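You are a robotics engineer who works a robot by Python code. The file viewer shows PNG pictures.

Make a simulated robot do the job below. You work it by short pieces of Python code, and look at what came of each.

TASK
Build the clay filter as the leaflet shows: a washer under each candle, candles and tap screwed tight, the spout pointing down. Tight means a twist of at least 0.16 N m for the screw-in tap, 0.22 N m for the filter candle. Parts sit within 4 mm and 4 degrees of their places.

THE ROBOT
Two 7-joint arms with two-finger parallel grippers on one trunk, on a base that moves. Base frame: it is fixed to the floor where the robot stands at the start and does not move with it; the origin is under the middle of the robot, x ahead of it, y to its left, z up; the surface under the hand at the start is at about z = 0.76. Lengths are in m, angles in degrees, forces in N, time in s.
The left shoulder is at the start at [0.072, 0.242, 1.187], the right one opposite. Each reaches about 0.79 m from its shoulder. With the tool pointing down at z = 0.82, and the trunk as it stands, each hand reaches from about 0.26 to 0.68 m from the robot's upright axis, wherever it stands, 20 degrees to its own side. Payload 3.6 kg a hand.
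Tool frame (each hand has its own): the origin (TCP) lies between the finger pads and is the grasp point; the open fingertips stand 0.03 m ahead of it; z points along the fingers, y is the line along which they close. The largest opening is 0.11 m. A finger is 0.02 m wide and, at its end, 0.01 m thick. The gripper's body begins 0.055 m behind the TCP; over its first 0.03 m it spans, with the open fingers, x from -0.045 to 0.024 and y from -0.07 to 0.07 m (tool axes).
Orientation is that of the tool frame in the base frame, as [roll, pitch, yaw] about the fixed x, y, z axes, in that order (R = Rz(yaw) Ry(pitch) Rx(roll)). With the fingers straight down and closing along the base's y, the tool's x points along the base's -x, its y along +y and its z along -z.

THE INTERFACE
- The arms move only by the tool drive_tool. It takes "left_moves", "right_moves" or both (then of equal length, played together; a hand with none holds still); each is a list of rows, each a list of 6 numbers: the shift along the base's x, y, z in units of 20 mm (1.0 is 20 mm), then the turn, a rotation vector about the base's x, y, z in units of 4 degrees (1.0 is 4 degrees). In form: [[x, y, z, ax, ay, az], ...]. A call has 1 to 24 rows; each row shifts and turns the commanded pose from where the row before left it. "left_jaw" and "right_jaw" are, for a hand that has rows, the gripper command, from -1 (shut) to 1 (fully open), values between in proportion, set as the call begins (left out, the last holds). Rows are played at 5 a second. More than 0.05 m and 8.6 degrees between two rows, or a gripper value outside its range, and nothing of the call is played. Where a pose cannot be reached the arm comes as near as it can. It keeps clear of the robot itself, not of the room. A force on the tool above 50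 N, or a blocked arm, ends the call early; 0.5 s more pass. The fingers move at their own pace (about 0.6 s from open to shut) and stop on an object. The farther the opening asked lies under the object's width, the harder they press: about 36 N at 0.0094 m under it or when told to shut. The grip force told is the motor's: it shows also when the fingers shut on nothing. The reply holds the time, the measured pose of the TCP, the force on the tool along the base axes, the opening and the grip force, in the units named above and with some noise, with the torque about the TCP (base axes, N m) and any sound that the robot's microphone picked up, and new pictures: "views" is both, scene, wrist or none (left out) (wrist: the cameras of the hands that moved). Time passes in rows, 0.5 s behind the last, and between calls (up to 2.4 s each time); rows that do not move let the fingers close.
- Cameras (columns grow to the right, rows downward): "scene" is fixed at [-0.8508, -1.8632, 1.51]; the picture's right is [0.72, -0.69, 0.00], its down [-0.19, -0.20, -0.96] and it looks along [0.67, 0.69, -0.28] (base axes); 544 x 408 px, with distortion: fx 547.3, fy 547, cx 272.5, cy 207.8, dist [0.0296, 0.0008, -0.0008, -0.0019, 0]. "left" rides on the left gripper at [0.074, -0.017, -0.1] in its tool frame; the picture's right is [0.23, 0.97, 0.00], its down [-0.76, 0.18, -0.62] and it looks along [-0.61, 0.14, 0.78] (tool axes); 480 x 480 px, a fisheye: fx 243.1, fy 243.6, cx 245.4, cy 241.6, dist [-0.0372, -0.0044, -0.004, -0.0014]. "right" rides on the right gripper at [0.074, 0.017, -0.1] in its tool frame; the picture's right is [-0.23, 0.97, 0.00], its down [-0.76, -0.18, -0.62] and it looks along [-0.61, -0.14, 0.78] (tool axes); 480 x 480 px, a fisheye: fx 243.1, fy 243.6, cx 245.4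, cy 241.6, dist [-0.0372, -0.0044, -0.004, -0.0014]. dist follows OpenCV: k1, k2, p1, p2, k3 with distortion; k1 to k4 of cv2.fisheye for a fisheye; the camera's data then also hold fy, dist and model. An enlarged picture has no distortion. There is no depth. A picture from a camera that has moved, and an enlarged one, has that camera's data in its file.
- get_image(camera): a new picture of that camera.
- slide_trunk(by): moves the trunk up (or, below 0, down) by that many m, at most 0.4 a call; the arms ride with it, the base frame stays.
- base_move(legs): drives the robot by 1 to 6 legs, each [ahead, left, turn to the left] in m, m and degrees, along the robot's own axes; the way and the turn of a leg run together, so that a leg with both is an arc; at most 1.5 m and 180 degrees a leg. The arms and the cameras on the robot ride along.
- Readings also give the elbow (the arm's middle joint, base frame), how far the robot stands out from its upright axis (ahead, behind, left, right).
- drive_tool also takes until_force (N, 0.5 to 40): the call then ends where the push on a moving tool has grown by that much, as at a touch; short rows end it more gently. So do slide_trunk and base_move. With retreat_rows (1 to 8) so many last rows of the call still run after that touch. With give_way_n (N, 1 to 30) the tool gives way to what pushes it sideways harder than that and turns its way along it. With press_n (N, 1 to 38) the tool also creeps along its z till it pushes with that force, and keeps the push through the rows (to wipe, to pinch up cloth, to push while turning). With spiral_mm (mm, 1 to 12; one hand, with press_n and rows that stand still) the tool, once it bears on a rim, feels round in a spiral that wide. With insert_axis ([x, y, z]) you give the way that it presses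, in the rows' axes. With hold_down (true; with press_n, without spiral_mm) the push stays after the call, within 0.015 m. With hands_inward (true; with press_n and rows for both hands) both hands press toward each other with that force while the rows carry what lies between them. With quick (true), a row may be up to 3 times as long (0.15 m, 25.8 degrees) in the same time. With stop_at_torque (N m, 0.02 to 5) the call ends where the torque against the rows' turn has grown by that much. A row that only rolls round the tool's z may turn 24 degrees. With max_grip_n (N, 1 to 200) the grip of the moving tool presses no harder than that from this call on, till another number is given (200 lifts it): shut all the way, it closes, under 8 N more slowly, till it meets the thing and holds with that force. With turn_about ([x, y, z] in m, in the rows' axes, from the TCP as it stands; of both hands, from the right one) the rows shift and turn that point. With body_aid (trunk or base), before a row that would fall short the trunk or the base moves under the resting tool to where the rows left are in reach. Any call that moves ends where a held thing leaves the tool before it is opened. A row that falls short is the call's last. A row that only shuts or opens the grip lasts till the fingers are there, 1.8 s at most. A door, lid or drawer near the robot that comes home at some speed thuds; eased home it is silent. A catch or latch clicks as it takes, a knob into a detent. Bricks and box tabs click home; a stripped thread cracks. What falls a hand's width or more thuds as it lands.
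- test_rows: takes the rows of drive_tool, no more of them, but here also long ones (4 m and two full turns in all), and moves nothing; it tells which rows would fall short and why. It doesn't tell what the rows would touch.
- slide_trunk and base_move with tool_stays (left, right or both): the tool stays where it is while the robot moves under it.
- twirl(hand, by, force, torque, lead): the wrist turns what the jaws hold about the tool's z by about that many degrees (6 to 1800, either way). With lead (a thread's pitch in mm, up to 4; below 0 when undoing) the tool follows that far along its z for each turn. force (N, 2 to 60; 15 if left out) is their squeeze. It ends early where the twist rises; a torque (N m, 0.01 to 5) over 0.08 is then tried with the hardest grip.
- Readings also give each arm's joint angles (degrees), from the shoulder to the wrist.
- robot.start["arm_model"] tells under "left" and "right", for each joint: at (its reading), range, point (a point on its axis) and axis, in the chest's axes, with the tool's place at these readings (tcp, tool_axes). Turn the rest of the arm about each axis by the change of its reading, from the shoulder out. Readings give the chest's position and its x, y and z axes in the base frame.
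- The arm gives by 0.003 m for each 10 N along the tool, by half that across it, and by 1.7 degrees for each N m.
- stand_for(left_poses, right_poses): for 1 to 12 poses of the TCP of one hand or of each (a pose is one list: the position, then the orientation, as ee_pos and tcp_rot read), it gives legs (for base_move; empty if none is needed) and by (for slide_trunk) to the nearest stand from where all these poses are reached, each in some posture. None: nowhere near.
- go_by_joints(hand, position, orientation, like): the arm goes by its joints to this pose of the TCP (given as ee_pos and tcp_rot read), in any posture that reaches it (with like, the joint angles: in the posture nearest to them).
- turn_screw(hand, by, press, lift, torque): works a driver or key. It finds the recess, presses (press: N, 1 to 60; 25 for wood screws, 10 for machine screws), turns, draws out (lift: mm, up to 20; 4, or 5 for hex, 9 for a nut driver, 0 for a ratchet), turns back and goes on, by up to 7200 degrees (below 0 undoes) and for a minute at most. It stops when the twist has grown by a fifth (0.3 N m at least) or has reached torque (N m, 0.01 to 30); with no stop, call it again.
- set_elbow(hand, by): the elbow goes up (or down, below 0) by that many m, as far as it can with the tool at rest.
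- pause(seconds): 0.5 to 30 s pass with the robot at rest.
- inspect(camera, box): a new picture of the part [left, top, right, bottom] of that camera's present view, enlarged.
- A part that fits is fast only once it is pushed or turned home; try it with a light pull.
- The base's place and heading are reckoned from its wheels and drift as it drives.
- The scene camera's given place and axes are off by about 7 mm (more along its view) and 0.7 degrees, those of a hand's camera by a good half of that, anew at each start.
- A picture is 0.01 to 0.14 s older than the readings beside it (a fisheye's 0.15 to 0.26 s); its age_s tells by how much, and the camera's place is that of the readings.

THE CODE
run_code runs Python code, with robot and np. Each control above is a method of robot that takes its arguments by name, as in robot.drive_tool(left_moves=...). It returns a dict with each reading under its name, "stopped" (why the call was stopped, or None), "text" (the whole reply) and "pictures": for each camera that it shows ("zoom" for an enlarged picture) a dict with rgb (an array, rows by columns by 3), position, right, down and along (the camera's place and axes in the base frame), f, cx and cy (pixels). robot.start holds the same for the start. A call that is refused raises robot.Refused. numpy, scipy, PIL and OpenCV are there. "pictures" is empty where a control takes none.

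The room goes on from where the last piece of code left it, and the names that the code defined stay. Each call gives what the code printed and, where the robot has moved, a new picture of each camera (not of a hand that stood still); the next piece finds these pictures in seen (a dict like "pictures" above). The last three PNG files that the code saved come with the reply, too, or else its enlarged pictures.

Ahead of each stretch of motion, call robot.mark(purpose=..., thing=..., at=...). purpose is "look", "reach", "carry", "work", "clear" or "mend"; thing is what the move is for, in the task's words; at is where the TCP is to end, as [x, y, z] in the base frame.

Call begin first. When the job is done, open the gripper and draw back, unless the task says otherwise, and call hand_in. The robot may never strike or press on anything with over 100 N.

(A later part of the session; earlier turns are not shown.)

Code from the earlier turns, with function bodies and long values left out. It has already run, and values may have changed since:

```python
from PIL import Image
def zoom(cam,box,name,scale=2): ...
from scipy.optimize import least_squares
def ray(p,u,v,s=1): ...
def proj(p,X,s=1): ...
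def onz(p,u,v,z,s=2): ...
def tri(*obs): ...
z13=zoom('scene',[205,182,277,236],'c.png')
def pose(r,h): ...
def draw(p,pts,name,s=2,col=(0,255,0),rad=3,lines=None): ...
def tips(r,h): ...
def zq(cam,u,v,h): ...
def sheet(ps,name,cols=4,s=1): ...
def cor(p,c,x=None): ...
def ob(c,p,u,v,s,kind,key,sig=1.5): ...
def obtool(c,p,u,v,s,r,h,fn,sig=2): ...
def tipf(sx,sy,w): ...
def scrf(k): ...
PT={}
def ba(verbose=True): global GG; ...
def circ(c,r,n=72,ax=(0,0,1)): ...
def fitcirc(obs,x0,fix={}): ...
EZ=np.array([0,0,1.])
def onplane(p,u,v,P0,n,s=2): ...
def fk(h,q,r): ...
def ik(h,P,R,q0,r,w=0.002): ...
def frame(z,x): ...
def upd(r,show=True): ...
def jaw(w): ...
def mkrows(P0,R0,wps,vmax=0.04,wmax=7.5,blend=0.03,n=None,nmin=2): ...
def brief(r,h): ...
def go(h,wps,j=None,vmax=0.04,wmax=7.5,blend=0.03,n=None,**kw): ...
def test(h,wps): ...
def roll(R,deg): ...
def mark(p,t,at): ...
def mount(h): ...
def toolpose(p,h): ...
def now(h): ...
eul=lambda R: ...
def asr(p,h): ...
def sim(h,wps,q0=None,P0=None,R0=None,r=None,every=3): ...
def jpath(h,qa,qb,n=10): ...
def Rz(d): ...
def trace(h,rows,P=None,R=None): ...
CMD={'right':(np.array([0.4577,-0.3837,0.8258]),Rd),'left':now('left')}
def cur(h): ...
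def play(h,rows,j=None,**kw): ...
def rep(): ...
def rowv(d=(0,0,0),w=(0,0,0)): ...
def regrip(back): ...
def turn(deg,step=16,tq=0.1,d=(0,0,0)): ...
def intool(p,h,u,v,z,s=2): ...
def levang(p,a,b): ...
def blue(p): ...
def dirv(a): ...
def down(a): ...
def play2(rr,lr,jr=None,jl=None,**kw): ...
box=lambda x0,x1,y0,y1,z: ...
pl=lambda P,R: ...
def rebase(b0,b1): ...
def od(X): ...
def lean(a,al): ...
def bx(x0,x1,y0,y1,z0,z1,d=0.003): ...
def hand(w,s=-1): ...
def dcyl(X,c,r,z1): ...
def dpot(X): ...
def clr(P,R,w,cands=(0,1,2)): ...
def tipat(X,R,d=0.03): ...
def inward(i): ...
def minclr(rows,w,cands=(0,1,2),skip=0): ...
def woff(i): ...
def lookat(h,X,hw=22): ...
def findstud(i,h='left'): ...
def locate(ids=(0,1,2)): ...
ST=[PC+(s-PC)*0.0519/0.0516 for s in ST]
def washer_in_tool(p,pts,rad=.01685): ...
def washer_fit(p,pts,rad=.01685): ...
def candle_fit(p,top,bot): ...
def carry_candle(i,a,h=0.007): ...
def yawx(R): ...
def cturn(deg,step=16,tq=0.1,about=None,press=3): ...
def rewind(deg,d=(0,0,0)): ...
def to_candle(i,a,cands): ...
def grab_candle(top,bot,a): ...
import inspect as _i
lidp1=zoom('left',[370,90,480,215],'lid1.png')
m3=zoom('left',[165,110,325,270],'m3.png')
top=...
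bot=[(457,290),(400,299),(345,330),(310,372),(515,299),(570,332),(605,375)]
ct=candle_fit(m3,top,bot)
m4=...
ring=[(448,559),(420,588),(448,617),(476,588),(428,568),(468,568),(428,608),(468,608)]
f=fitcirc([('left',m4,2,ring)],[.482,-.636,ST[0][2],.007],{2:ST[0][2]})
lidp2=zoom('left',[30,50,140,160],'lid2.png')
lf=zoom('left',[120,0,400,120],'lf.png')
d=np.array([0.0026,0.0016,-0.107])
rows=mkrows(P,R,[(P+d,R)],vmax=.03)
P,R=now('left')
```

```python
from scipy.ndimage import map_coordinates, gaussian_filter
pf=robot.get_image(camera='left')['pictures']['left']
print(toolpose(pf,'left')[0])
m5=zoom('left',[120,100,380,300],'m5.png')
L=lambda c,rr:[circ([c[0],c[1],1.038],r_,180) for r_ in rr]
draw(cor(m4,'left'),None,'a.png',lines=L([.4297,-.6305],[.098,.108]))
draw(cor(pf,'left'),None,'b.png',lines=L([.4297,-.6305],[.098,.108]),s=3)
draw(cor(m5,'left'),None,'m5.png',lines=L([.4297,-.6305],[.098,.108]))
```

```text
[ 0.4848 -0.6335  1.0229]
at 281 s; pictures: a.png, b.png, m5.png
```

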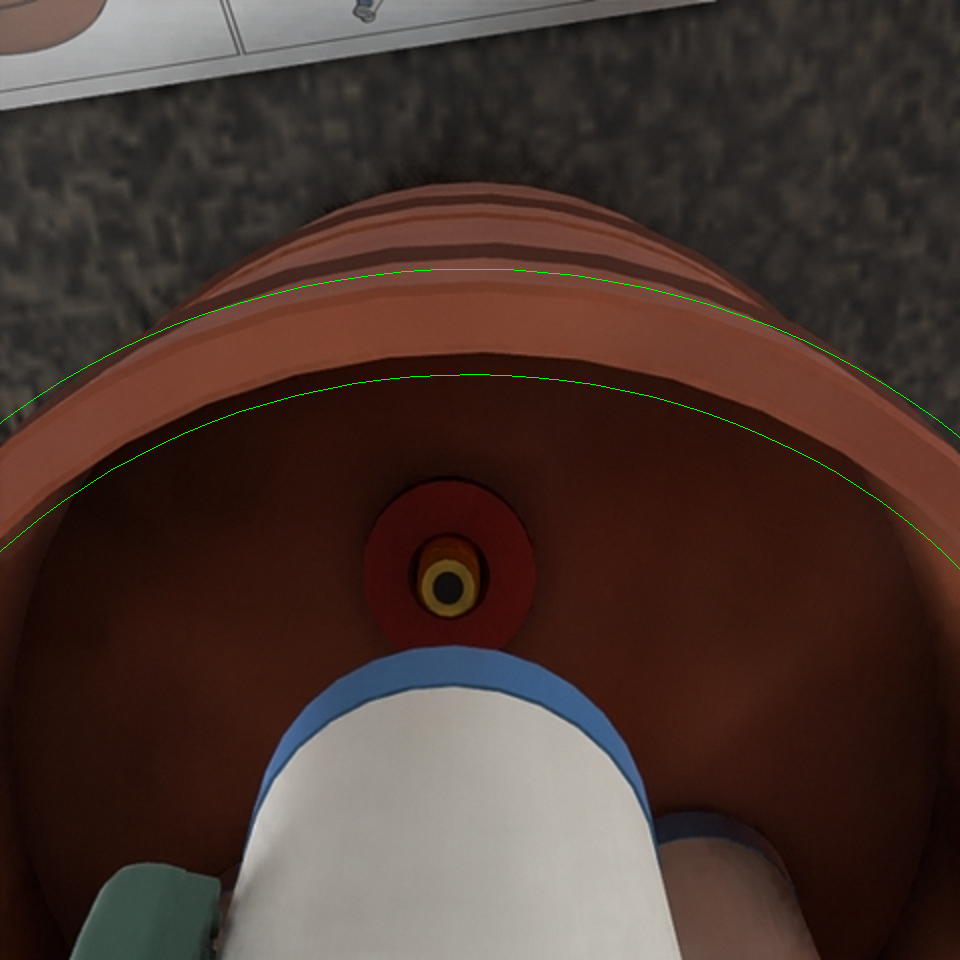

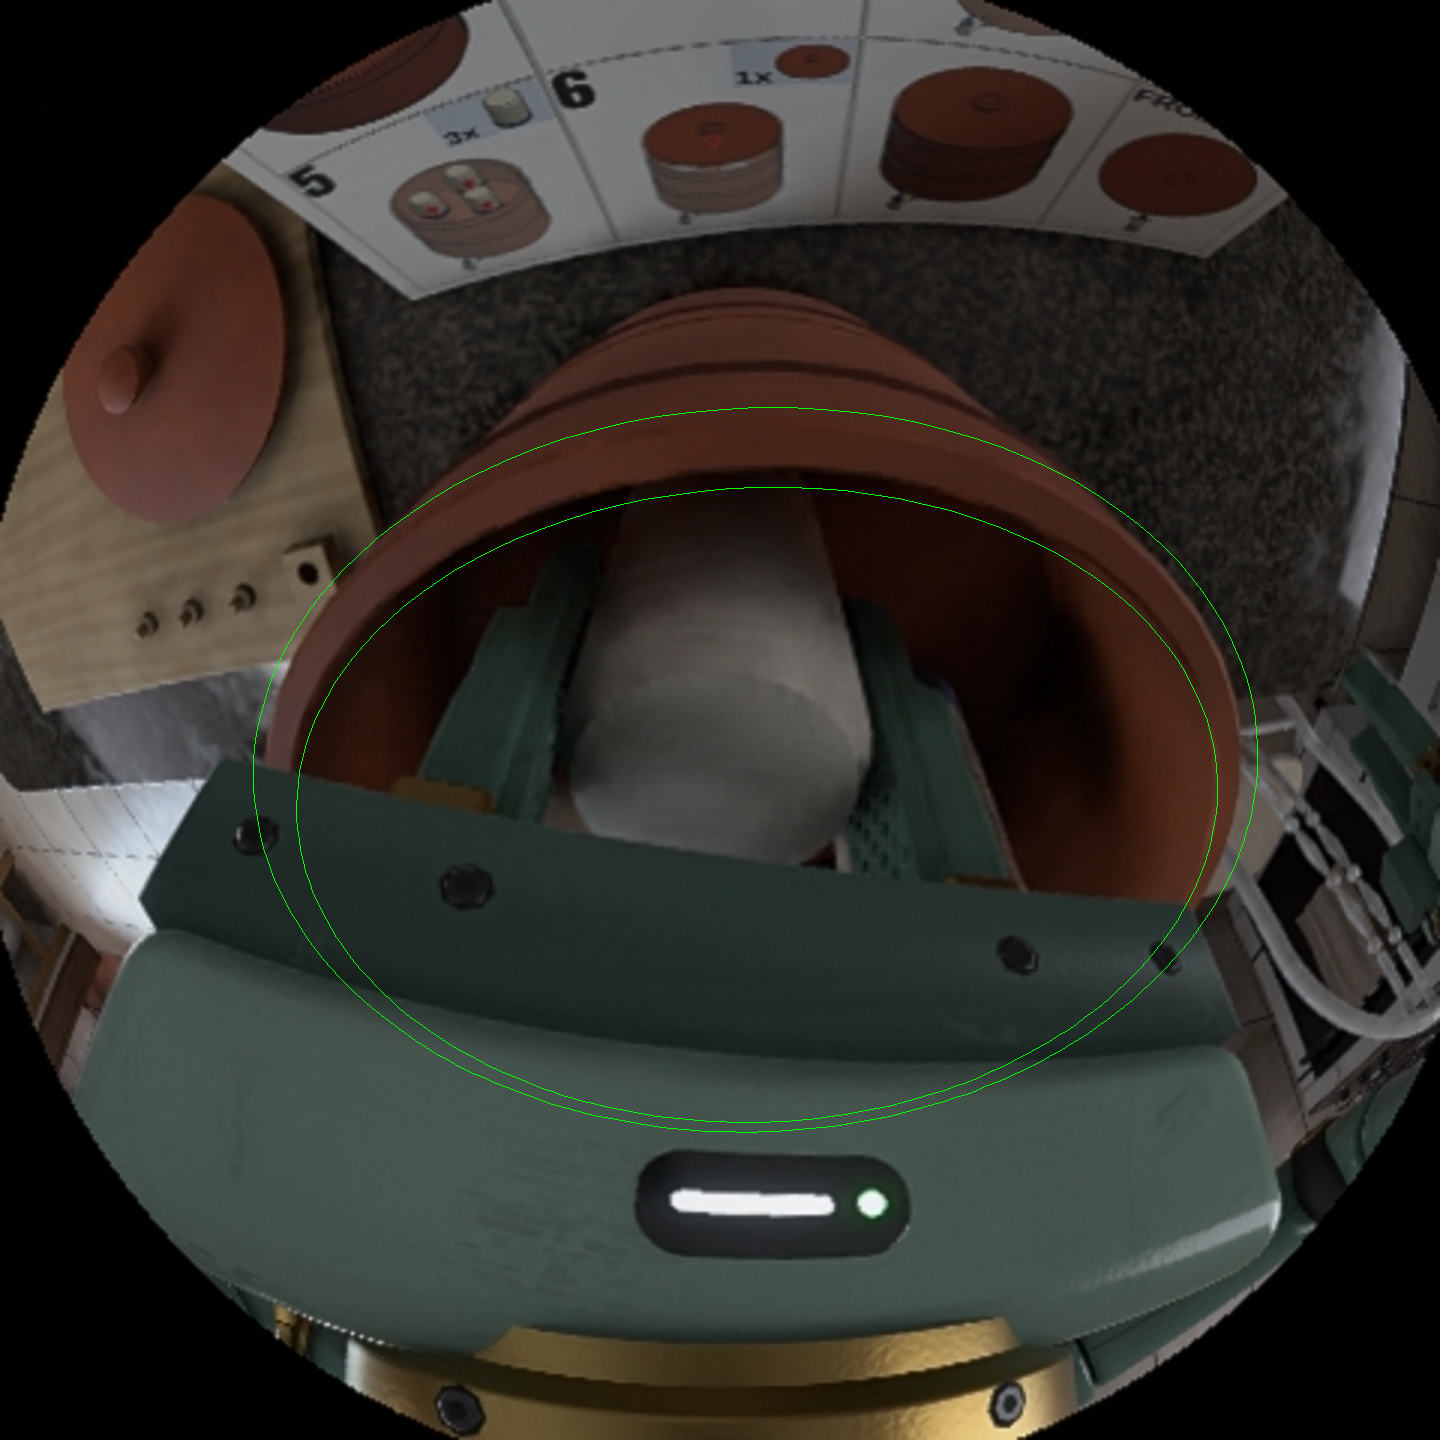

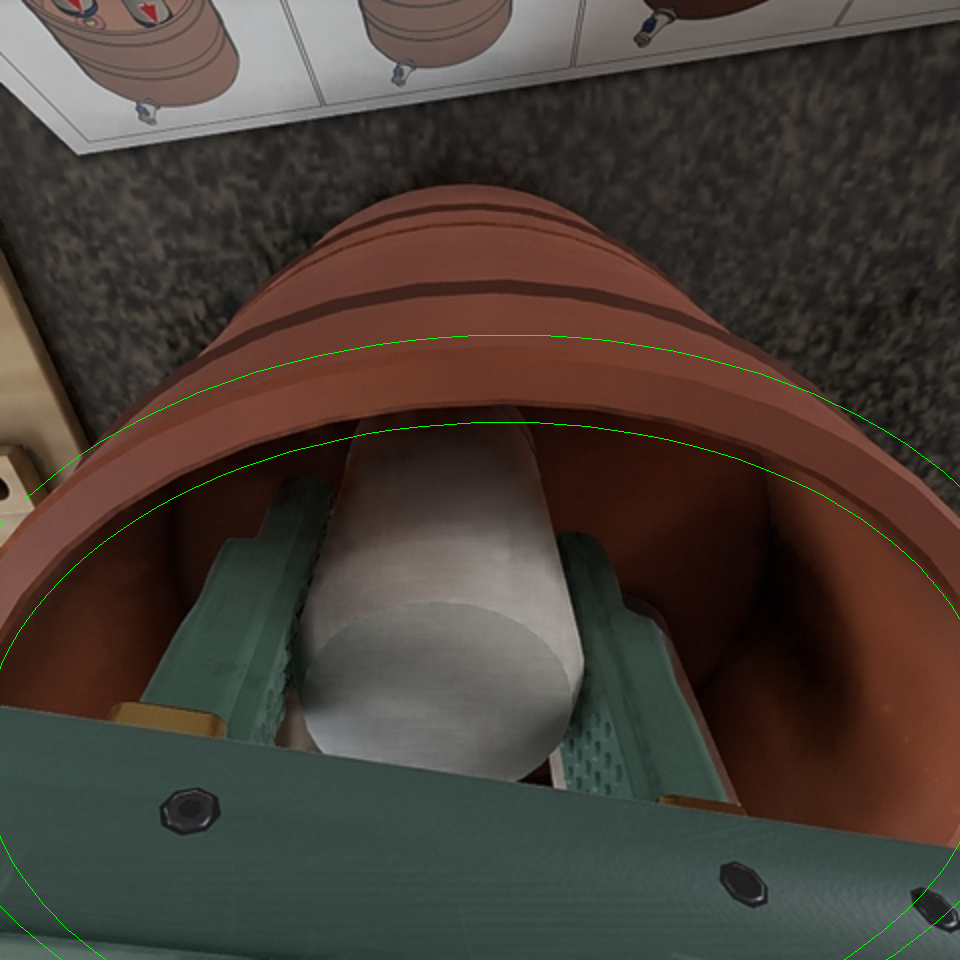

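```python
def edgefit(p,c0,r0,z,sgn,rng=.003,angs=None,mask=None,fixr=False,cam='left'):
    q=cor(p,cam);g=gaussian_filter(p['rgb'][...,0].astype(float),.8);H,W=g.shape;pts=[]
    for a in np.radians(np.arange(0,360,2) if angs is None else angs):
        rr=r0+np.linspace(-rng,rng,61);X=np.c_[c0[0]+rr*np.cos(a),c0[1]+rr*np.sin(a),np.full(61,z)]
        if ((X-q['position'])@q['along']).min()<0.01: continue
        uv=proj(q,X)
        if uv.min()<2 or uv[:,0].max()>W-3 or uv[:,1].max()>H-3 or (mask and not mask(*uv[30])): continue
        v=sgn*np.gradient(map_coordinates(g,[uv[:,1],uv[:,0]],order=3));k=v.argmax()
        if 0<k<60: pts.append(X[k,:2])
    pts=np.array(pts)
    s=least_squares(lambda x:np.linalg.norm(pts-x[:2],axis=1)-(r0 if fixr else x[2]),[*c0[:2],r0],loss='cauchy',f_scale=.0003)
    return s.x,len(pts),round(float(np.median(np.abs(s.fun))),5)
for z in (1.034,1.036,1.038):
    print(z,edgefit(m4,[.4297,-.6305],.0995,z,1),edgefit(m5,[.4297,-.6305],.0995,z,1,mask=lambda u,v:v<330),edgefit(pf,[.4297,-.6305],.0995,z,1,mask=lambda u,v:v<245))
    print('  ',edgefit(m4,[.4297,-.6305],.1,z,1,fixr=True),edgefit(m5,[.4297,-.6305],.1,z,1,mask=lambda u,v:v<330,fixr=True))
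```

```text
1.034 (array([ 0.4303, -0.6311,  0.099 ]), 34, 3e-05) (array([ 0.4252, -0.6298,  0.1034]), 44, 0.00011) (array([ 0.4251, -0.6292,  0.1039]), 55, 0.00017)
   (array([ 0.4292, -0.6309,  0.1   ]), 34, 5e-05) (array([ 0.4289, -0.6308,  0.1   ]), 44, 0.00018)
1.036 (array([ 0.4317, -0.6314,  0.0977]), 34, 5e-05) (array([ 0.4285, -0.6304,  0.1008]), 43, 0.00012) (array([ 0.4282, -0.6297,  0.1014]), 55, 0.00015)
   (array([ 0.4294, -0.6309,  0.1   ]), 34, 0.0001) (array([ 0.4294, -0.6306,  0.1   ]), 42, 9e-05)
1.038 (array([ 0.4329, -0.6317,  0.0968]), 34, 5e-05) (array([ 0.4314, -0.6308,  0.0985]), 42, 0.00012) (array([ 0.4314, -0.6302,  0.0988]), 53, 0.00016)
   (array([ 0.4296, -0.631 ,  0.1   ]), 34, 0.00013) (array([ 0.4299, -0.6304,  0.1   ]), 41, 0.00014)
at 281 s; pictures: none, as the robot has not moved
```

```python
mark('carry','filter candle',[0.4812,-0.6364,1.007])
r=play('left',[rowv([-0.0036,-0.0028,-0.002])]+[rowv([0,0,-0.002])]*9,until_force=4)
print(r['text'][:260])
```

```text
t 283.1 stop stopped in row 10 (left hand): the force on the tool changed by as much as was asked; the commanded pose now lies on the row's line, as far along as the tool got P [0.4817, -0.6364, 1.0085] [-180.0, 0.1, -24.7] F [0.0, 3.3, -1.6] T [0.03, -0.02, -0.02] w 0.0473 28.1 q [99.7, 3.4, -88.6, 72.2, -126.0, 112.2, 27.0] el [0.4446, -0.3492, 1.188] {"left joints allow a turn about the tool's z of": [200.0, -160.0], 'stopped in row 10 (left hand)': "the force on the tool changed by as much as was asked; the commanded pose now lies on the row's line, as far along as the tool got"}
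   now [ 0.4803 -0.6369  1.0087] err [-0.0008  0.0004  0.0049] [0.07 0.11 0.22]
   (command reset)
t: 283.1
left_ee_pos: [0.4817, -0.6364, 1.0085]
left_tcp_rot: [-180.0, 0.1, -24.7]
left_wrist_force: [0.0, 3.3, -1.6]
left_torque: [0.03, -0.02, -0.02]
left_grip_width: 0.0473
left_gripper_force: 28.1
left_joint angles: [99.7, 3.4, -88.6, 72.2, -126.0, 112.2,
at 283 s; pictures: scene, left
```

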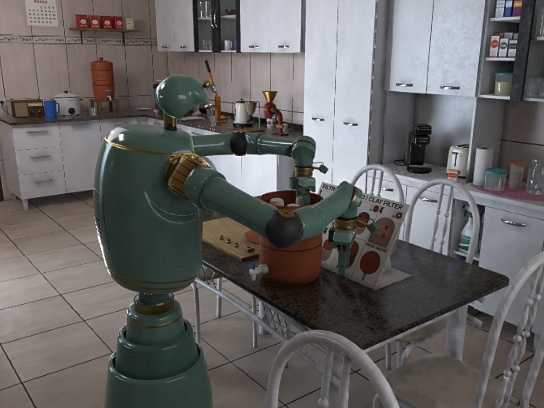

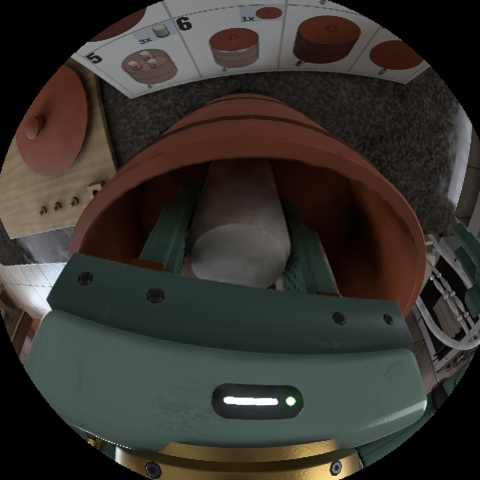

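```python
P,R=CMD['left']
mark('work','filter candle',P-[0,0,.004])
y0=yawx(R);print(y0)
r=play('left',[rowv([0,.0005,0],-EZ*7)]+[rowv(w=-EZ*183/13)]*13,press_n=2,stop_at_torque=.1)
tot=(y0-yawx(now('left')[1]))%360;print(tot)
```

```text
-24.778500806603805
t 286.3 stop None P [0.482, -0.636, 1.0065] [-179.9, 0.1, 145.2] F [3.8, -0.8, -1.1] T [0.0, 0.06, 0.08] w 0.0473 28.5 q [110.7, 2.2, -105.2, 72.4, -102.8, 95.6, -156.8] el [0.4379, -0.3537, 1.2412] {"left joints allow a turn about the tool's z of": [10.0, -350.0]}
   now [ 0.4813 -0.6357  1.0065] err [ 0.001   0.0006 -0.0022] [ 0.08 -0.04 -0.04]
   (command reset)
190.0365091751891
at 286 s; pictures: scene, left
```

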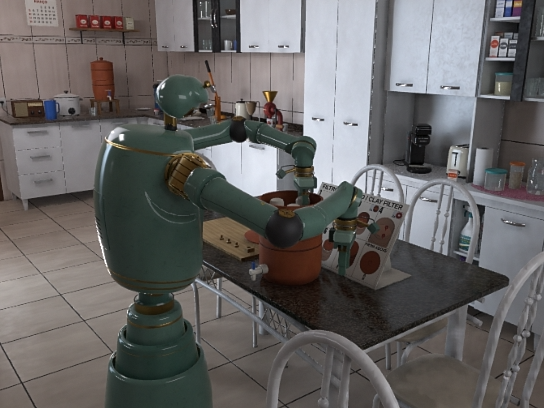

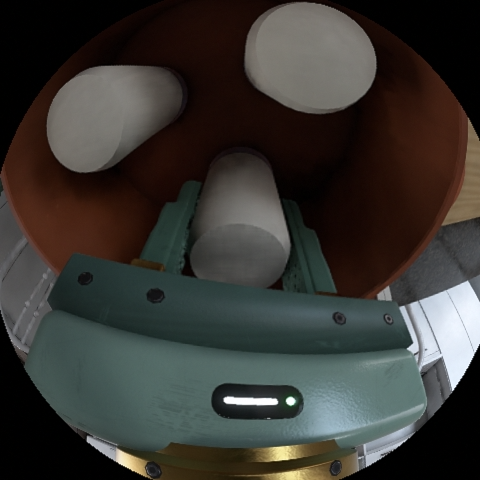

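```python
for d in ([0.0005,0,0.004],[0,0,0.002]):
    r=rewind(315,d)
    if r['stopped']: break
    ya=yawx(now('left')[1])
    r=cturn(315,step=15,press=2)
    tot+=(ya-yawx(now('left')[1]))%360;print(tot)
    if r['stopped'] or np.linalg.norm(r['left_wrist_force'])>7: break
```

```text
t 290.2 stop None P [0.4829, -0.636, 1.0103] [-179.7, 0.2, 100.2] F [0.2, -0.7, 0.5] T [-0.01, -0.02, 0.03] w 0.0585 0.1 q [93.9, 2.9, -79.2, 72.1, -139.4, 121.7, 146.1] el [0.44, -0.3525, 1.161] {"left joints allow a turn about the tool's z of": [330.0, -40.0]}
   now [ 0.4815 -0.6364  1.0096] err [-0.0003 -0.0007 -0.0009] [-0.18  0.34  0.02]
t 291.1 stop None P [0.4829, -0.6359, 1.0104] [-179.8, 0.2, 100.2] F [1.6, -0.9, 2.1] T [0.0, -0.01, 0.02] w 0.0474 36.3 q [93.9, 2.9, -79.3, 72.2, -139.4, 121.7, 146.1] el [0.44, -0.3525, 1.161] {'left_mean force': [0.91, -1.05, 0.78], 'right_mean force': [0.21, 0.08, -0.35], "left joints allow a turn about the tool's z of": [330.0, -40.0]}
   now [ 0.4816 -0.6363  1.0097] err [-0.0002 -0.0006 -0.0008] [-0.17  0.31 -0.01]
t 296.0 stop None P [0.482, -0.6355, 1.0087] [-179.8, 0.2, 145.0] F [1.4, -0.2, 1.5] T [0.01, -0.04, 0.03] w 0.0474 36.5 q [112.2, 2.0, -107.4, 72.4, -99.6, 93.5, -156.9] el [0.4363, -0.3509, 1.248] {"left joints allow a turn about the tool's z of": [10.0, -350.0]}
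   now [ 0.4817 -0.6367  1.01  ] err [-0.0001 -0.001  -0.0005] [-0.34  0.1  -0.19]
   (command reset)
505.21690829236894
t 300.0 stop None P [0.4827, -0.6363, 1.0105] [-179.8, 0.1, 100.3] F [0.9, 0.3, -0.2] T [0.05, -0.02, -0.01] w 0.0581 0.0 q [99.1, 3.7, -86.9, 72.4, -127.8, 113.8, 151.2] el [0.4411, -0.3484, 1.1853] {"left joints allow a turn about the tool's z of": [330.0, -40.0]}
   now [ 0.4809 -0.6346  1.0103] err [-0.0009  0.0021 -0.0017] [ 0.22 -0.05  0.28]
t 300.9 stop None P [0.4822, -0.6373, 1.0094] [-179.8, 0.0, 100.1] F [0.2, -0.3, 0.0] T [-0.01, -0.04, -0.01] w 0.0474 35.7 q [99.1, 3.6, -87.0, 72.3, -127.7, 113.7, 151.0] el [0.4411, -0.3484, 1.1853] {'left_mean force': [0.41, 0.2, 0.06], 'right_mean force': [0.25, 0.1, 0.17], "left joints allow a turn about the tool's z of": [330.0, -40.0]}
   now [ 0.4808 -0.6366  1.0103] err [-0.0009  0.0001 -0.0017] [ 0.2  -0.05  0.07]
t 305.8 stop None P [0.4817, -0.6369, 1.0085] [-179.8, -0.1, 145.0] F [-0.3, 0.7, 0.9] T [-0.02, -0.03, 0.03] w 0.0474 35.9 q [113.3, 1.5, -109.1, 72.3, -97.2, 92.2, -157.0] el [0.4321, -0.3555, 1.2509] {"left joints allow a turn about the tool's z of": [10.0, -350.0]}
   now [ 0.4816 -0.6365  1.0086] err [-0.0001  0.0003 -0.0034] [ 0.24  0.07 -0.04]
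   (command reset)
820.3261998687074
at 306 s; pictures: scene
```

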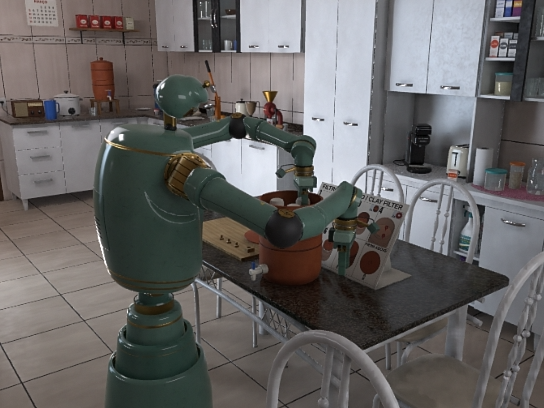

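```python
r=rewind(305,[0,0,0.001])
if not r['stopped']:
    ya=yawx(now('left')[1])
    rows=[rowv(w=-EZ*a) for a in [7]+[15.5]*10+[12,10,10,10,10,9,9,8,8,8,8,8,8]]
    r=play('left',rows,press_n=2,stop_at_torque=0.1)
    yb=yawx(now('left')[1]);print(ya,yb,(ya-yb)%360,tot+(ya-yb)%360)
    print([l for l in r['text'].split('\n') if 'torque' in l or 'sound' in l])
```

```text
t 309.3 stop None P [0.4818, -0.6362, 1.01] [179.9, 0.1, 90.5] F [0.2, 0.6, 1.0] T [0.0, -0.03, 0.03] w 0.0584 0.0 q [103.2, 3.5, -93.5, 72.3, -118.7, 107.0, 144.6] el [0.4428, -0.351, 1.2067] {"left joints allow a turn about the tool's z of": [320.0, -30.0]}
   now [ 0.4807 -0.636   1.0101] err [-0.0009  0.0004  0.0005] [-0.04 -0.12  0.4 ]
t 310.0 stop None P [0.482, -0.6359, 1.0097] [179.9, 0.0, 90.1] F [0.6, -1.0, 1.2] T [-0.05, 0.0, -0.08] w 0.0465 36.0 q [103.2, 3.6, -93.6, 72.5, -118.7, 106.9, 144.3] el [0.4444, -0.347, 1.2082] {'left_mean force': [0.45, -0.55, 0.76], 'right_mean force': [-0.19, 0.0, 0.28], "left joints allow a turn about the tool's z of": [320.0, -30.0]}
   now [ 0.4813 -0.6363  1.0097] err [-0.0003  0.0002  0.    ] [-0.04 -0.26  0.16]
t 315.2 stop stopped in row 24 (left hand): the torque grew by the amount asked; the commanded pose is now the measured one P [0.482, -0.6349, 1.0082] [179.9, 0.1, -171.9] F [1.4, -1.0, 0.3] T [0.01, -0.04, -0.15] w 0.0465 36.1 q [113.3, 1.4, -109.2, 72.3, -97.4, 92.3, -113.7] el [0.4336, -0.3583, 1.2513] {"left joints allow a turn about the tool's z of": [50.0, -290.0], 'stopped in row 24 (left hand)': 'the torque grew by the amount asked; the commanded pose is now the measured one'}
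   now [ 0.481  -0.6356  1.0083] err [-0.0006  0.0009 -0.0013] [ 0.23 -0.1  18.09]
   (command reset)
90.11386146933762 -171.95746207293143 262.07132354226906 1082.3975234109764
['left_torque: [0.01, -0.04, -0.15]', 'right_torque: [0.01, -0.03, -0.02]', 'stopped in row 24 (left hand): the torque grew by the amount asked; the commanded pose is now the measured one']
at 315 s; pictures: scene, left
```

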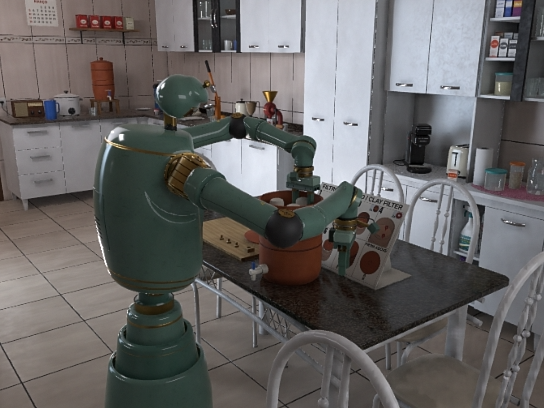

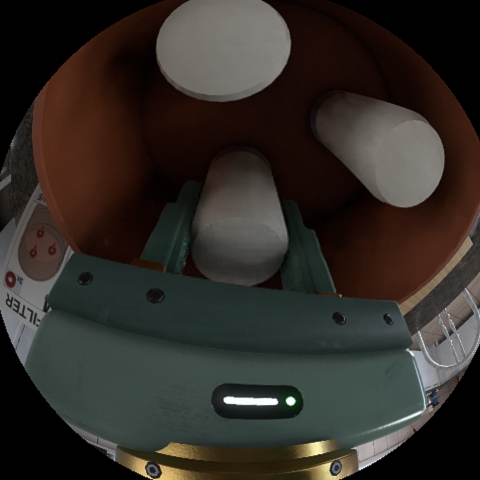

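```python
r=play('left',[rowv(w=-EZ*2),rowv(w=-EZ*2),rowv(w=-EZ*2),rowv(w=-EZ*1.5),rowv(),rowv()])
print([l for l in r['text'].split('\n') if 'torque' in l or 'sound' in l])
```

```text
t 316.4 stop None P [0.482, -0.6349, 1.0082] [179.8, 0.0, -178.5] F [0.9, -0.6, 0.1] T [-0.02, -0.04, 0.35] w 0.0465 35.7 q [113.4, 1.3, -109.4, 72.3, -97.1, 92.1, -120.3] el [0.4306, -0.3558, 1.2533] {'left_mean force': [0.19, -0.43, -0.15], 'right_mean force': [0.01, 0.27, -0.13], "left joints allow a turn about the tool's z of": [50.0, -300.0]}
   now [ 0.48   -0.6367  1.0077] err [-0.0009 -0.0011 -0.0006] [-0.03  0.08  0.89]
['left_torque: [-0.02, -0.04, 0.35]', 'right_torque: [0.0, -0.04, 0.02]']
at 316 s; pictures: scene, left
```

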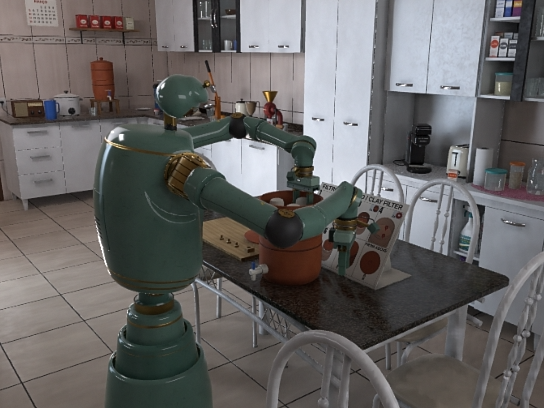

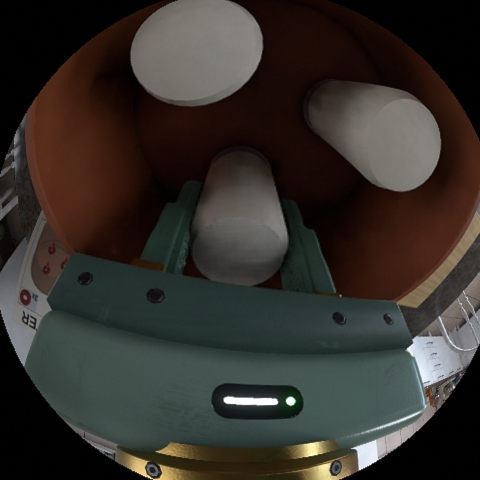

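```python
e1=[(286,860),(297,790),(330,735),(380,680),(430,630),(500,580),(570,551),(625,544),(680,556),(708,590),(714,630),(700,695),(660,760),(600,830),(540,875),(470,915),(400,933),(340,928),(300,900)]
k1=[(484,815),(495,787),(520,765),(548,756),(568,762),(571,778),(558,803),(530,823),(503,830)]
e2=[(398,560),(404,505),(430,467),(480,451),(540,460),(600,487),(660,533),(720,595),(765,665),(797,735),(807,800),(798,850),(770,888),(720,904),(660,893),(600,862),(540,810),(480,740),(435,670),(408,610)]
k2=[(536,692),(545,678),(562,677),(590,692),(612,720),(619,745),(610,761),(590,761),(562,743),(542,715)]
print(od(PT['knob']))
fe=fitcirc([('left',lidp1,2,e1),('left',lidp2,2,e2)],[.625,-.317,.783,.108]);fk=fitcirc([('left',lidp1,2,k1),('left',lidp2,2,k2)],[.625,-.317,.817,.02])
print(fe,fk)
print({k:np.round(v,3) for k,v in PT.items()})
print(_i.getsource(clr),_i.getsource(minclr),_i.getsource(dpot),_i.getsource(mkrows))
s=zoom('scene',[225,205,295,258],'s.png')
z=zoom('left',[270,60,400,190],'a.png')
```

```text
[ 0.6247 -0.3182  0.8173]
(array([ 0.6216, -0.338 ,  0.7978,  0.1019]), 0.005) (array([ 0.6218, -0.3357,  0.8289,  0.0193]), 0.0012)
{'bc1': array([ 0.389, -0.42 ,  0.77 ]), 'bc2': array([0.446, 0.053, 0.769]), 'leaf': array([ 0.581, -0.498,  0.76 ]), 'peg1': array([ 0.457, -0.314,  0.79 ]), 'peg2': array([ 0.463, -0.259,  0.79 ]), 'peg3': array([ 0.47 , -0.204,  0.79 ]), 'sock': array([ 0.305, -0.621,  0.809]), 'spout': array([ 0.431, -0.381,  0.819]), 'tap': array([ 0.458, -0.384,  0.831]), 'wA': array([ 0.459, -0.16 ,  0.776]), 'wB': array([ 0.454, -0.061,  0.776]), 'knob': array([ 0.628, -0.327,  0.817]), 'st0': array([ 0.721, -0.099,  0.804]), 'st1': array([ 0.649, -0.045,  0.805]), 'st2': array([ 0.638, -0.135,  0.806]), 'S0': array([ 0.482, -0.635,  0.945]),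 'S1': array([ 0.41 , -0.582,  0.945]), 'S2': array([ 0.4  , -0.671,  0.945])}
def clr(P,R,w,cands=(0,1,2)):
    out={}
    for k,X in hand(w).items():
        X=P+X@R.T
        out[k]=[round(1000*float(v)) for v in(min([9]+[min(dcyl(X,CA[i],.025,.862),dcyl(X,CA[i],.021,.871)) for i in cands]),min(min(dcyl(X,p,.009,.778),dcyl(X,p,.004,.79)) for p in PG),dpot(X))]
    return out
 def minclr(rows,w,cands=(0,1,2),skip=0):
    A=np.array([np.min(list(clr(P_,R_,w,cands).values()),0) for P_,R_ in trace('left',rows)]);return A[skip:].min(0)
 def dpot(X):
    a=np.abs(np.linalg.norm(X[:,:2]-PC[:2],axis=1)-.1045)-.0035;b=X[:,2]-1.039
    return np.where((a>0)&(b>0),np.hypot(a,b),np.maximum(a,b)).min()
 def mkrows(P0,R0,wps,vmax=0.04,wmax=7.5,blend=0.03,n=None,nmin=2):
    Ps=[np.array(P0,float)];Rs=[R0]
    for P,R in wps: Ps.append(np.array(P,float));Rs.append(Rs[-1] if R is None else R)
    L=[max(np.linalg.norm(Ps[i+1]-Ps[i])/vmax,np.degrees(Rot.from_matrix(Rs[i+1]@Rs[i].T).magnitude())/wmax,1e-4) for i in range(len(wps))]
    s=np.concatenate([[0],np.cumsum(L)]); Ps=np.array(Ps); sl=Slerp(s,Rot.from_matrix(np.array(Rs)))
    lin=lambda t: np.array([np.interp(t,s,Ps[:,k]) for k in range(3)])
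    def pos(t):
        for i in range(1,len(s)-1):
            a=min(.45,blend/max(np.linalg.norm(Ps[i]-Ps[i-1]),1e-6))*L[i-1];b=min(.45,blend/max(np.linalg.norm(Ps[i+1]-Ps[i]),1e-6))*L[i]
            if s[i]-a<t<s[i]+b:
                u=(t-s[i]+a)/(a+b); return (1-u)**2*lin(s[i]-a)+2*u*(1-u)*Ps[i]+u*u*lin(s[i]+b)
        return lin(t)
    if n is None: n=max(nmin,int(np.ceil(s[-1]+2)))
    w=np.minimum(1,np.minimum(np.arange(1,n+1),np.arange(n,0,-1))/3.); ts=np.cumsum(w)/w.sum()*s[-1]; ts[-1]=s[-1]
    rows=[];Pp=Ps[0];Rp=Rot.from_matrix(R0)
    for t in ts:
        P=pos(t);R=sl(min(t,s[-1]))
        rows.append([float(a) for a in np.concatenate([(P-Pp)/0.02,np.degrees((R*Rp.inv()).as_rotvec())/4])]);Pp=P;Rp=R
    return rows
at 316 s; pictures: s.png, a.png
```

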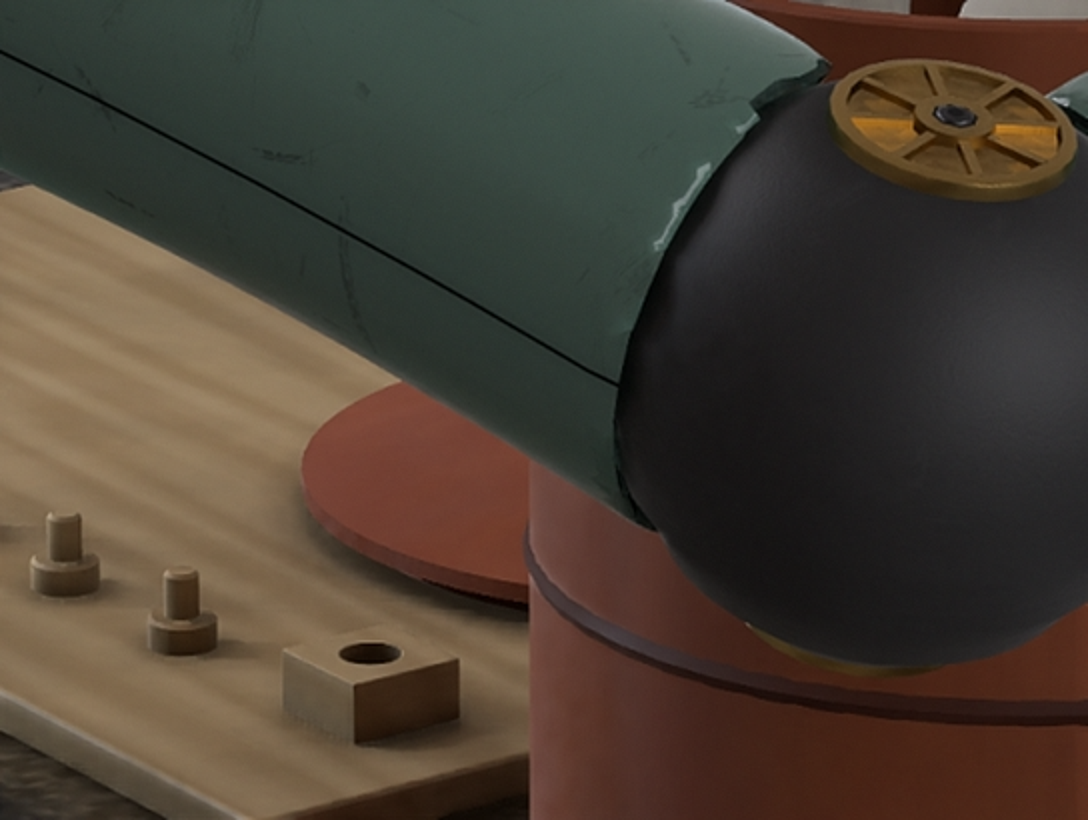

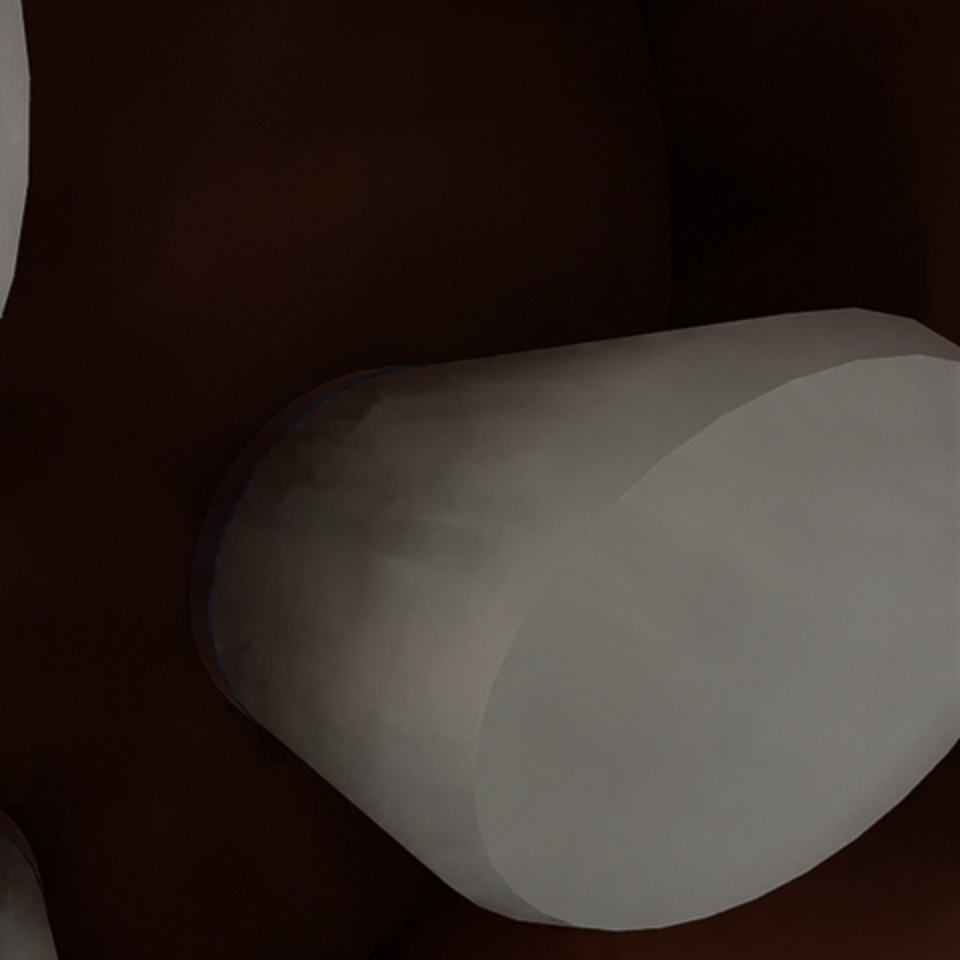

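```python
for p,e,k in((lidp1,e1,k1),(lidp2,e2,k2)):
    print(fitcirc([('left',p,2,e)],[.625,-.317,.783,.108],{3:.108}),fitcirc([('left',p,2,e)],[.625,-.317,.783,.108],{2:.783}),fitcirc([('left',p,2,k)],[.625,-.317,.817,.02],{2:.817}))
q=cor(lf,'left')
print('leaf bottom corner',onz(q,378,306,.76),onz(q,645,267,.76))
for zz in(.9,.95,1.0,1.015): print(zz,onz(q,130,0,zz))
P=np.array([0.4812,-0.636,1.008]);R=down(180.8);CMD['left']=(P,R)
K=np.array([0.6247,-0.3182,0.817])
for a in (180,210,240,270):
    wp=[(P+[0,0,.085],R),(P+[0.005,.02,.105],R),(np.array([0.56,-0.42,1.09]),down((a+180)/2)),(K+[0,0,.13],down(a)),(K+[0,0,.07],down(a)),(K+[0,0,.0],down(a))]
    print(a);test('left',wp)
```

```text
(array([ 0.6349, -0.328 ,  0.7827,  0.108 ]), 0.0023) (array([ 0.6346, -0.3282,  0.783 ,  0.1079]), 0.0023) (array([ 0.633 , -0.3277,  0.817 ,  0.0205]), 0.0012)
(array([ 0.6268, -0.3169,  0.7685,  0.108 ]), 0.004) (array([ 0.6244, -0.3277,  0.783 ,  0.1045]), 0.0039) (array([ 0.624 , -0.3259,  0.817 ,  0.0196]), 0.0004)
leaf bottom corner [ 0.5779 -0.4935  0.76  ] [ 0.5381 -0.9129  0.76  ]
0.9 [ 0.7566 -0.4559  0.9   ]
0.95 [ 0.725  -0.4865  0.95  ]
1.0 [ 0.6933 -0.5171  1.    ]
1.015 [ 0.6838 -0.5262  1.015 ]
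180
every row is in reach
210
every row is in reach
240
every row is in reach
270
every row is in reach
at 316 s; pictures: scene
```

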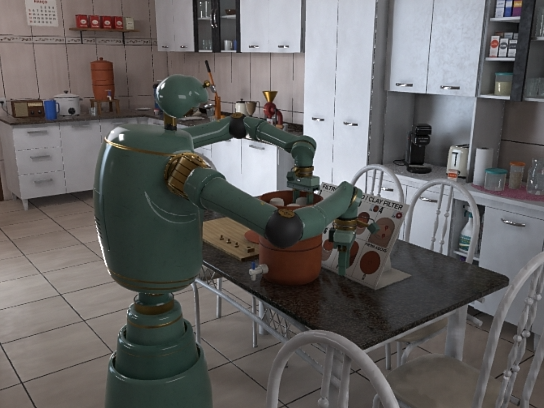

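```python
P,R=CMD['left']
mark('clear','filter candle',P+[0,0,.08])
r=play('left',[rowv(),rowv(),rowv([0,0,.012]),rowv([0,0,.025]),rowv([0,0,.025]),rowv([0,0,.018])],j=jaw(0.058))
chk=robot.get_image(camera='left')['pictures']['left']
chkz=zoom('left',[90,20,400,260],'chk.png')
K=np.array([0.626,-0.323,0.817]);RL=down(220)
P,R=CMD['left']
wp=[(P+[0.005,.02,.025],down(183)),(np.array([0.56,-0.42,1.09]),down(205)),(K+[0,0,.13],RL),(K+[0,0,.06],RL)]
rows=mkrows(P,R,wp,vmax=.045,blend=.05);m=minclr(rows,.07,());print(len(rows),m)
if not r['stopped'] and m.min()>10 and 'every' in test('left',wp)['text']:
    mark('reach','lid',K+[0,0,.005])
    r=play('left',rows+[rowv()],j=jaw(0.066))
    n1=zoom('left',[150,60,340,250],'n1.png')
```

```text
t 318.3 stop None P [0.4825, -0.636, 1.0882] [179.9, 0.1, -179.1] F [0.1, 0.2, -0.1] T [-0.01, 0.03, -0.01] w 0.0577 0.0 q [121.8, 0.9, -107.4, 69.1, -93.4, 100.8, -127.6] el [0.4204, -0.356, 1.2983] {"left joints allow a turn about the tool's z of": [40.0, -300.0]}
   now [ 0.4807 -0.6365  1.0891] err [-0.0005 -0.0005  0.0011] [ 0.04 -0.07  0.09]
14 [9000  144   34]
every row is in reach
t 321.5 stop None P [0.6238, -0.3227, 0.8766] [179.6, 0.1, -140.3] F [-0.6, -0.4, 0.1] T [0.0, -0.02, -0.03] w 0.0658 0.1 q [102.5, 44.2, -118.5, 81.0, -104.4, 77.2, -108.1] el [0.4469, -0.1281, 1.1865] {"left joints allow a turn about the tool's z of": [60.0, -290.0]}
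   now [ 0.6234 -0.3226  0.8767] err [-0.0026  0.0004 -0.0003] [ 0.29  0.21 -0.3 ]
at 322 s; pictures: scene, left, chk.png, n1.png
```

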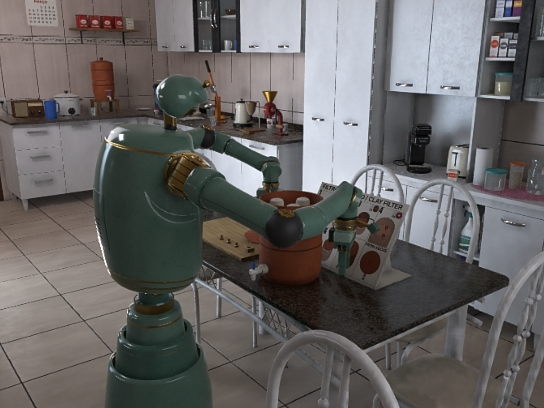

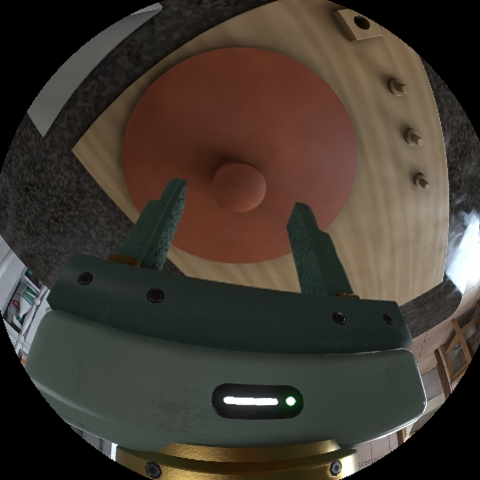

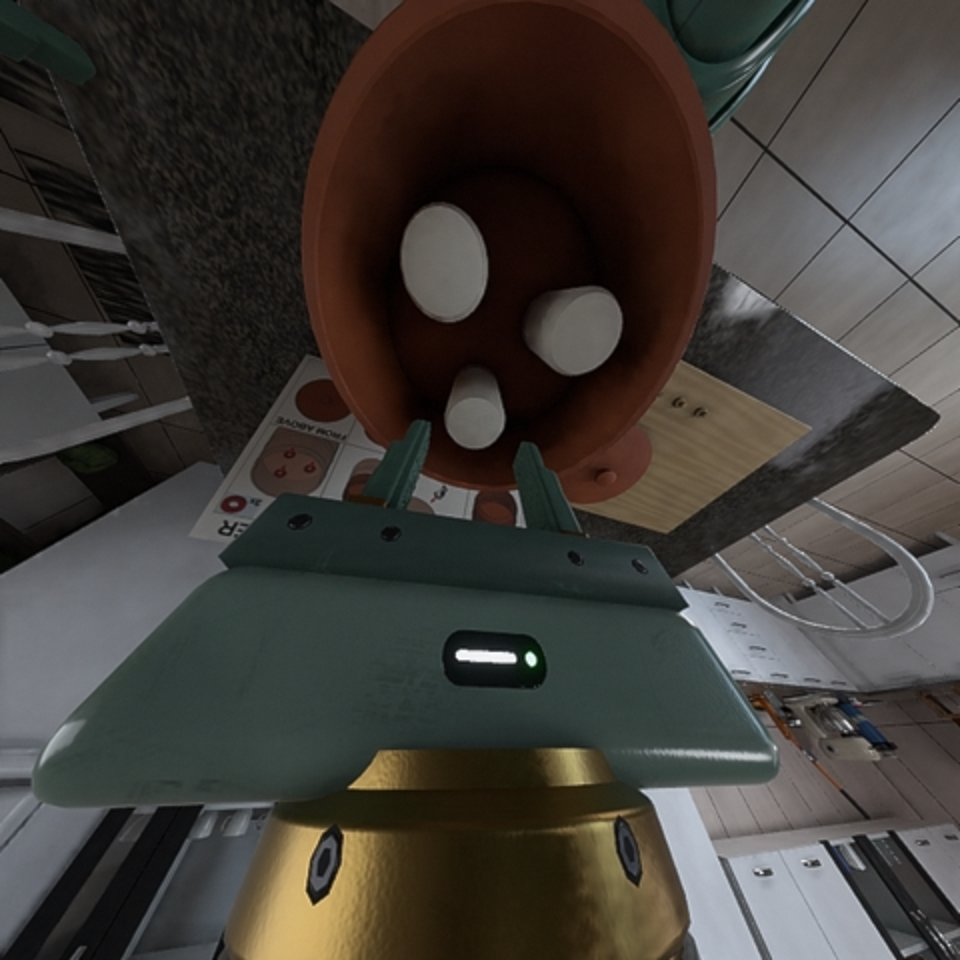

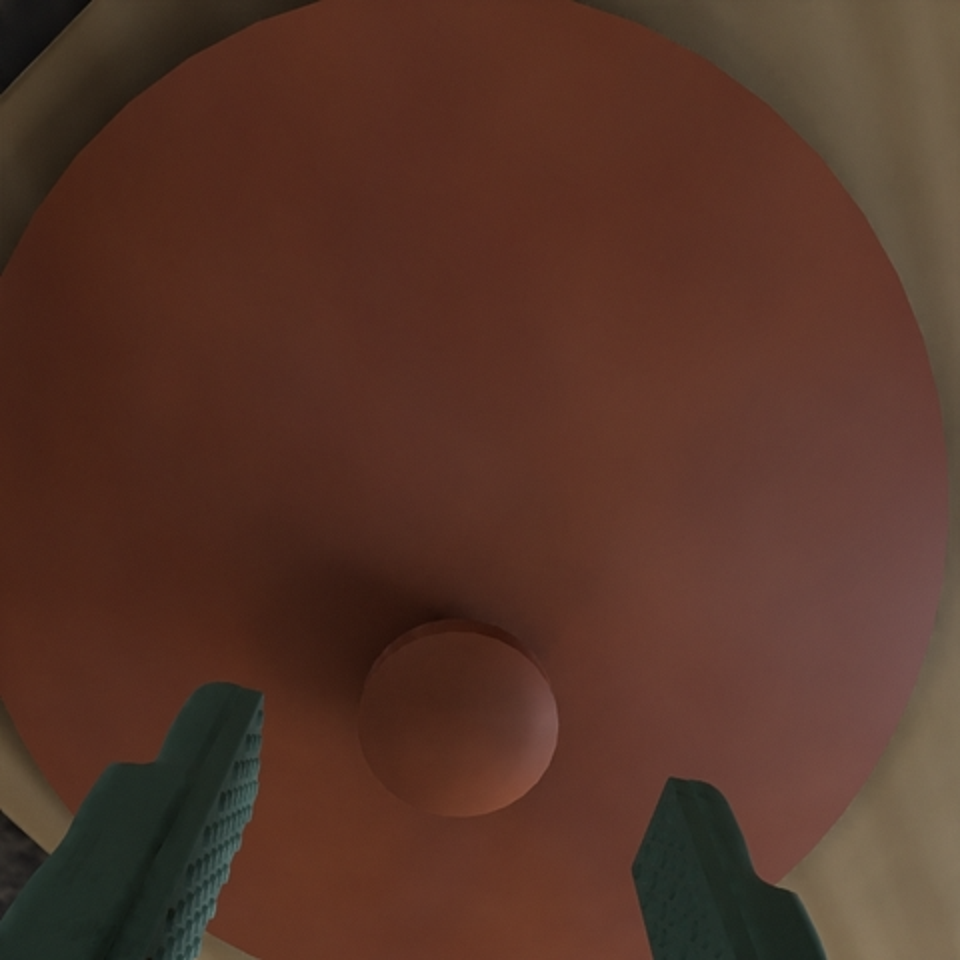

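```python
e3=[(315,0),(220,41),(130,102),(70,165),(20,240),(590,3),(680,42),(770,105),(860,208),(920,330),(948,480),(935,620),(885,750),(830,835),(3,700),(60,800),(250,955)]
k3=[(460,631),(410,642),(372,675),(358,722),(372,770),(410,805),(460,817),(510,803),(546,768),(559,722),(546,678),(510,644)]
print(fitcirc([('left',n1,2,e3)],[.625,-.317,.783,.108],{3:.108}),fitcirc([('left',n1,2,e3)],[.625,-.317,.783,.108],{3:.107}),fitcirc([('left',n1,2,e3)],[.625,-.317,.783,.108],{2:.783}))
for zz in(.81,.815,.82,.825):print(fitcirc([('left',n1,2,k3)],[.625,-.317,.817,.02],{2:zz}))
found=[]
for k,v in list(globals().items()):
    if isinstance(v,dict) and 'rgb' in v and 'position' in v:
        X=np.array([0.627,-0.324,0.81]);dd=X-np.array(v['position'])
        if dd@np.array(v['along'])>0:
            u=proj(v,X)[0];H,W=v['rgb'].shape[:2]
            if 0<u[0]<W and 0<u[1]<H: found.append((k,round(v['f']/np.linalg.norm(dd)),round(float(np.degrees(np.arcsin(-dd[2]/np.linalg.norm(dd))))),u.round()))
for f in sorted(found,key=lambda a:-a[1]): print(f)
```

```text
(array([ 0.6277, -0.3187,  0.7795,  0.108 ]), 0.0007) (array([ 0.6272, -0.3193,  0.7813,  0.107 ]), 0.0007) (array([ 0.6268, -0.3198,  0.783 ,  0.1061]), 0.0007)
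(array([ 0.6287, -0.3174,  0.81  ,  0.0205]), 0.0002)
(array([ 0.6272, -0.3193,  0.815 ,  0.0199]), 0.0002)
(array([ 0.6256, -0.3212,  0.82  ,  0.0193]), 0.0002)
(array([ 0.6241, -0.3231,  0.825 ,  0.0187]), 0.0002)
('n1', 2372, 65, array([231., 353.]))
('z4', 2211, 18, array([474.,  55.]))
('y5', 2211, 18, array([474., 119.]))
('c4', 2208, 18, array([453.,  60.]))
('s', 1880, 18, array([367., 178.]))
('z13', 1843, 18, array([508., 349.]))
('u6', 1818, 69, array([236., 139.]))
('v2', 1747, 18, array([481., 380.]))
('y3', 1720, 18, array([411., 254.]))
('z7', 1343, 45, array([270., 384.]))
('z14', 1331, 18, array([162.,  71.]))
('u5', 1331, 18, array([162.,  71.]))
('s1', 1202, 18, array([184., 336.]))
('v1', 1118, 35, array([ 83., 312.]))
('s2', 907, 18, array([187., 179.]))
('z10', 871, 49, array([356., 471.]))
('w1', 746, 45, array([ 80., 416.]))
('zr', 713, 45, array([310., 332.]))
('zl', 682, 49, array([  7., 219.]))
('u4', 621, 35, array([295., 106.]))
('pf', 533, 43, array([ 45., 123.]))
('lidp1', 518, 41, array([263., 392.]))
('v5', 510, 35, array([231., 211.]))
('p', 504, 51, array([300., 359.]))
('lidp2', 504, 51, array([300., 359.]))
('chk', 443, 44, array([368., 238.]))
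('z15', 431, 18, array([442.,  89.]))
('q', 208, 51, array([119., 147.]))
('lf', 208, 51, array([123., 148.]))
('chkz', 204, 44, array([302., 238.]))
('z16', 200, 45, array([263., 250.]))
at 322 s; pictures: none, as the robot has not moved
```

```python
ims=[]
for nm in('z4','y5','z13','v2','y3','z7'):
    v=globals()[nm];u=proj(v,np.array([0.627,-0.324,0.80]))[0];h=int(v['f']/np.linalg.norm(np.array([0.627,-0.324,0.80])-np.array(v['position']))*0.06)
    im=Image.fromarray(v['rgb']).crop((int(u[0])-h,int(u[1])-h,int(u[0])+h,int(u[1])+h)).resize((480,480),Image.BICUBIC);ims.append(im)
W=Image.new('RGB',(1440,960))
for i,im in enumerate(ims): W.paste(im,(480*(i%3),480*(i//3)))
W.save('a.png')
c=PT['knob']
draw(cor(z13,'scene'),None,'b.png',s=3,lines=[circ([c[0],c[1],zz],.02,60) for zz in(.79,.80,.815)]+[circ([c[0],c[1],.783],.107,120)])
```

```text
at 322 s; pictures: a.png, b.png
```

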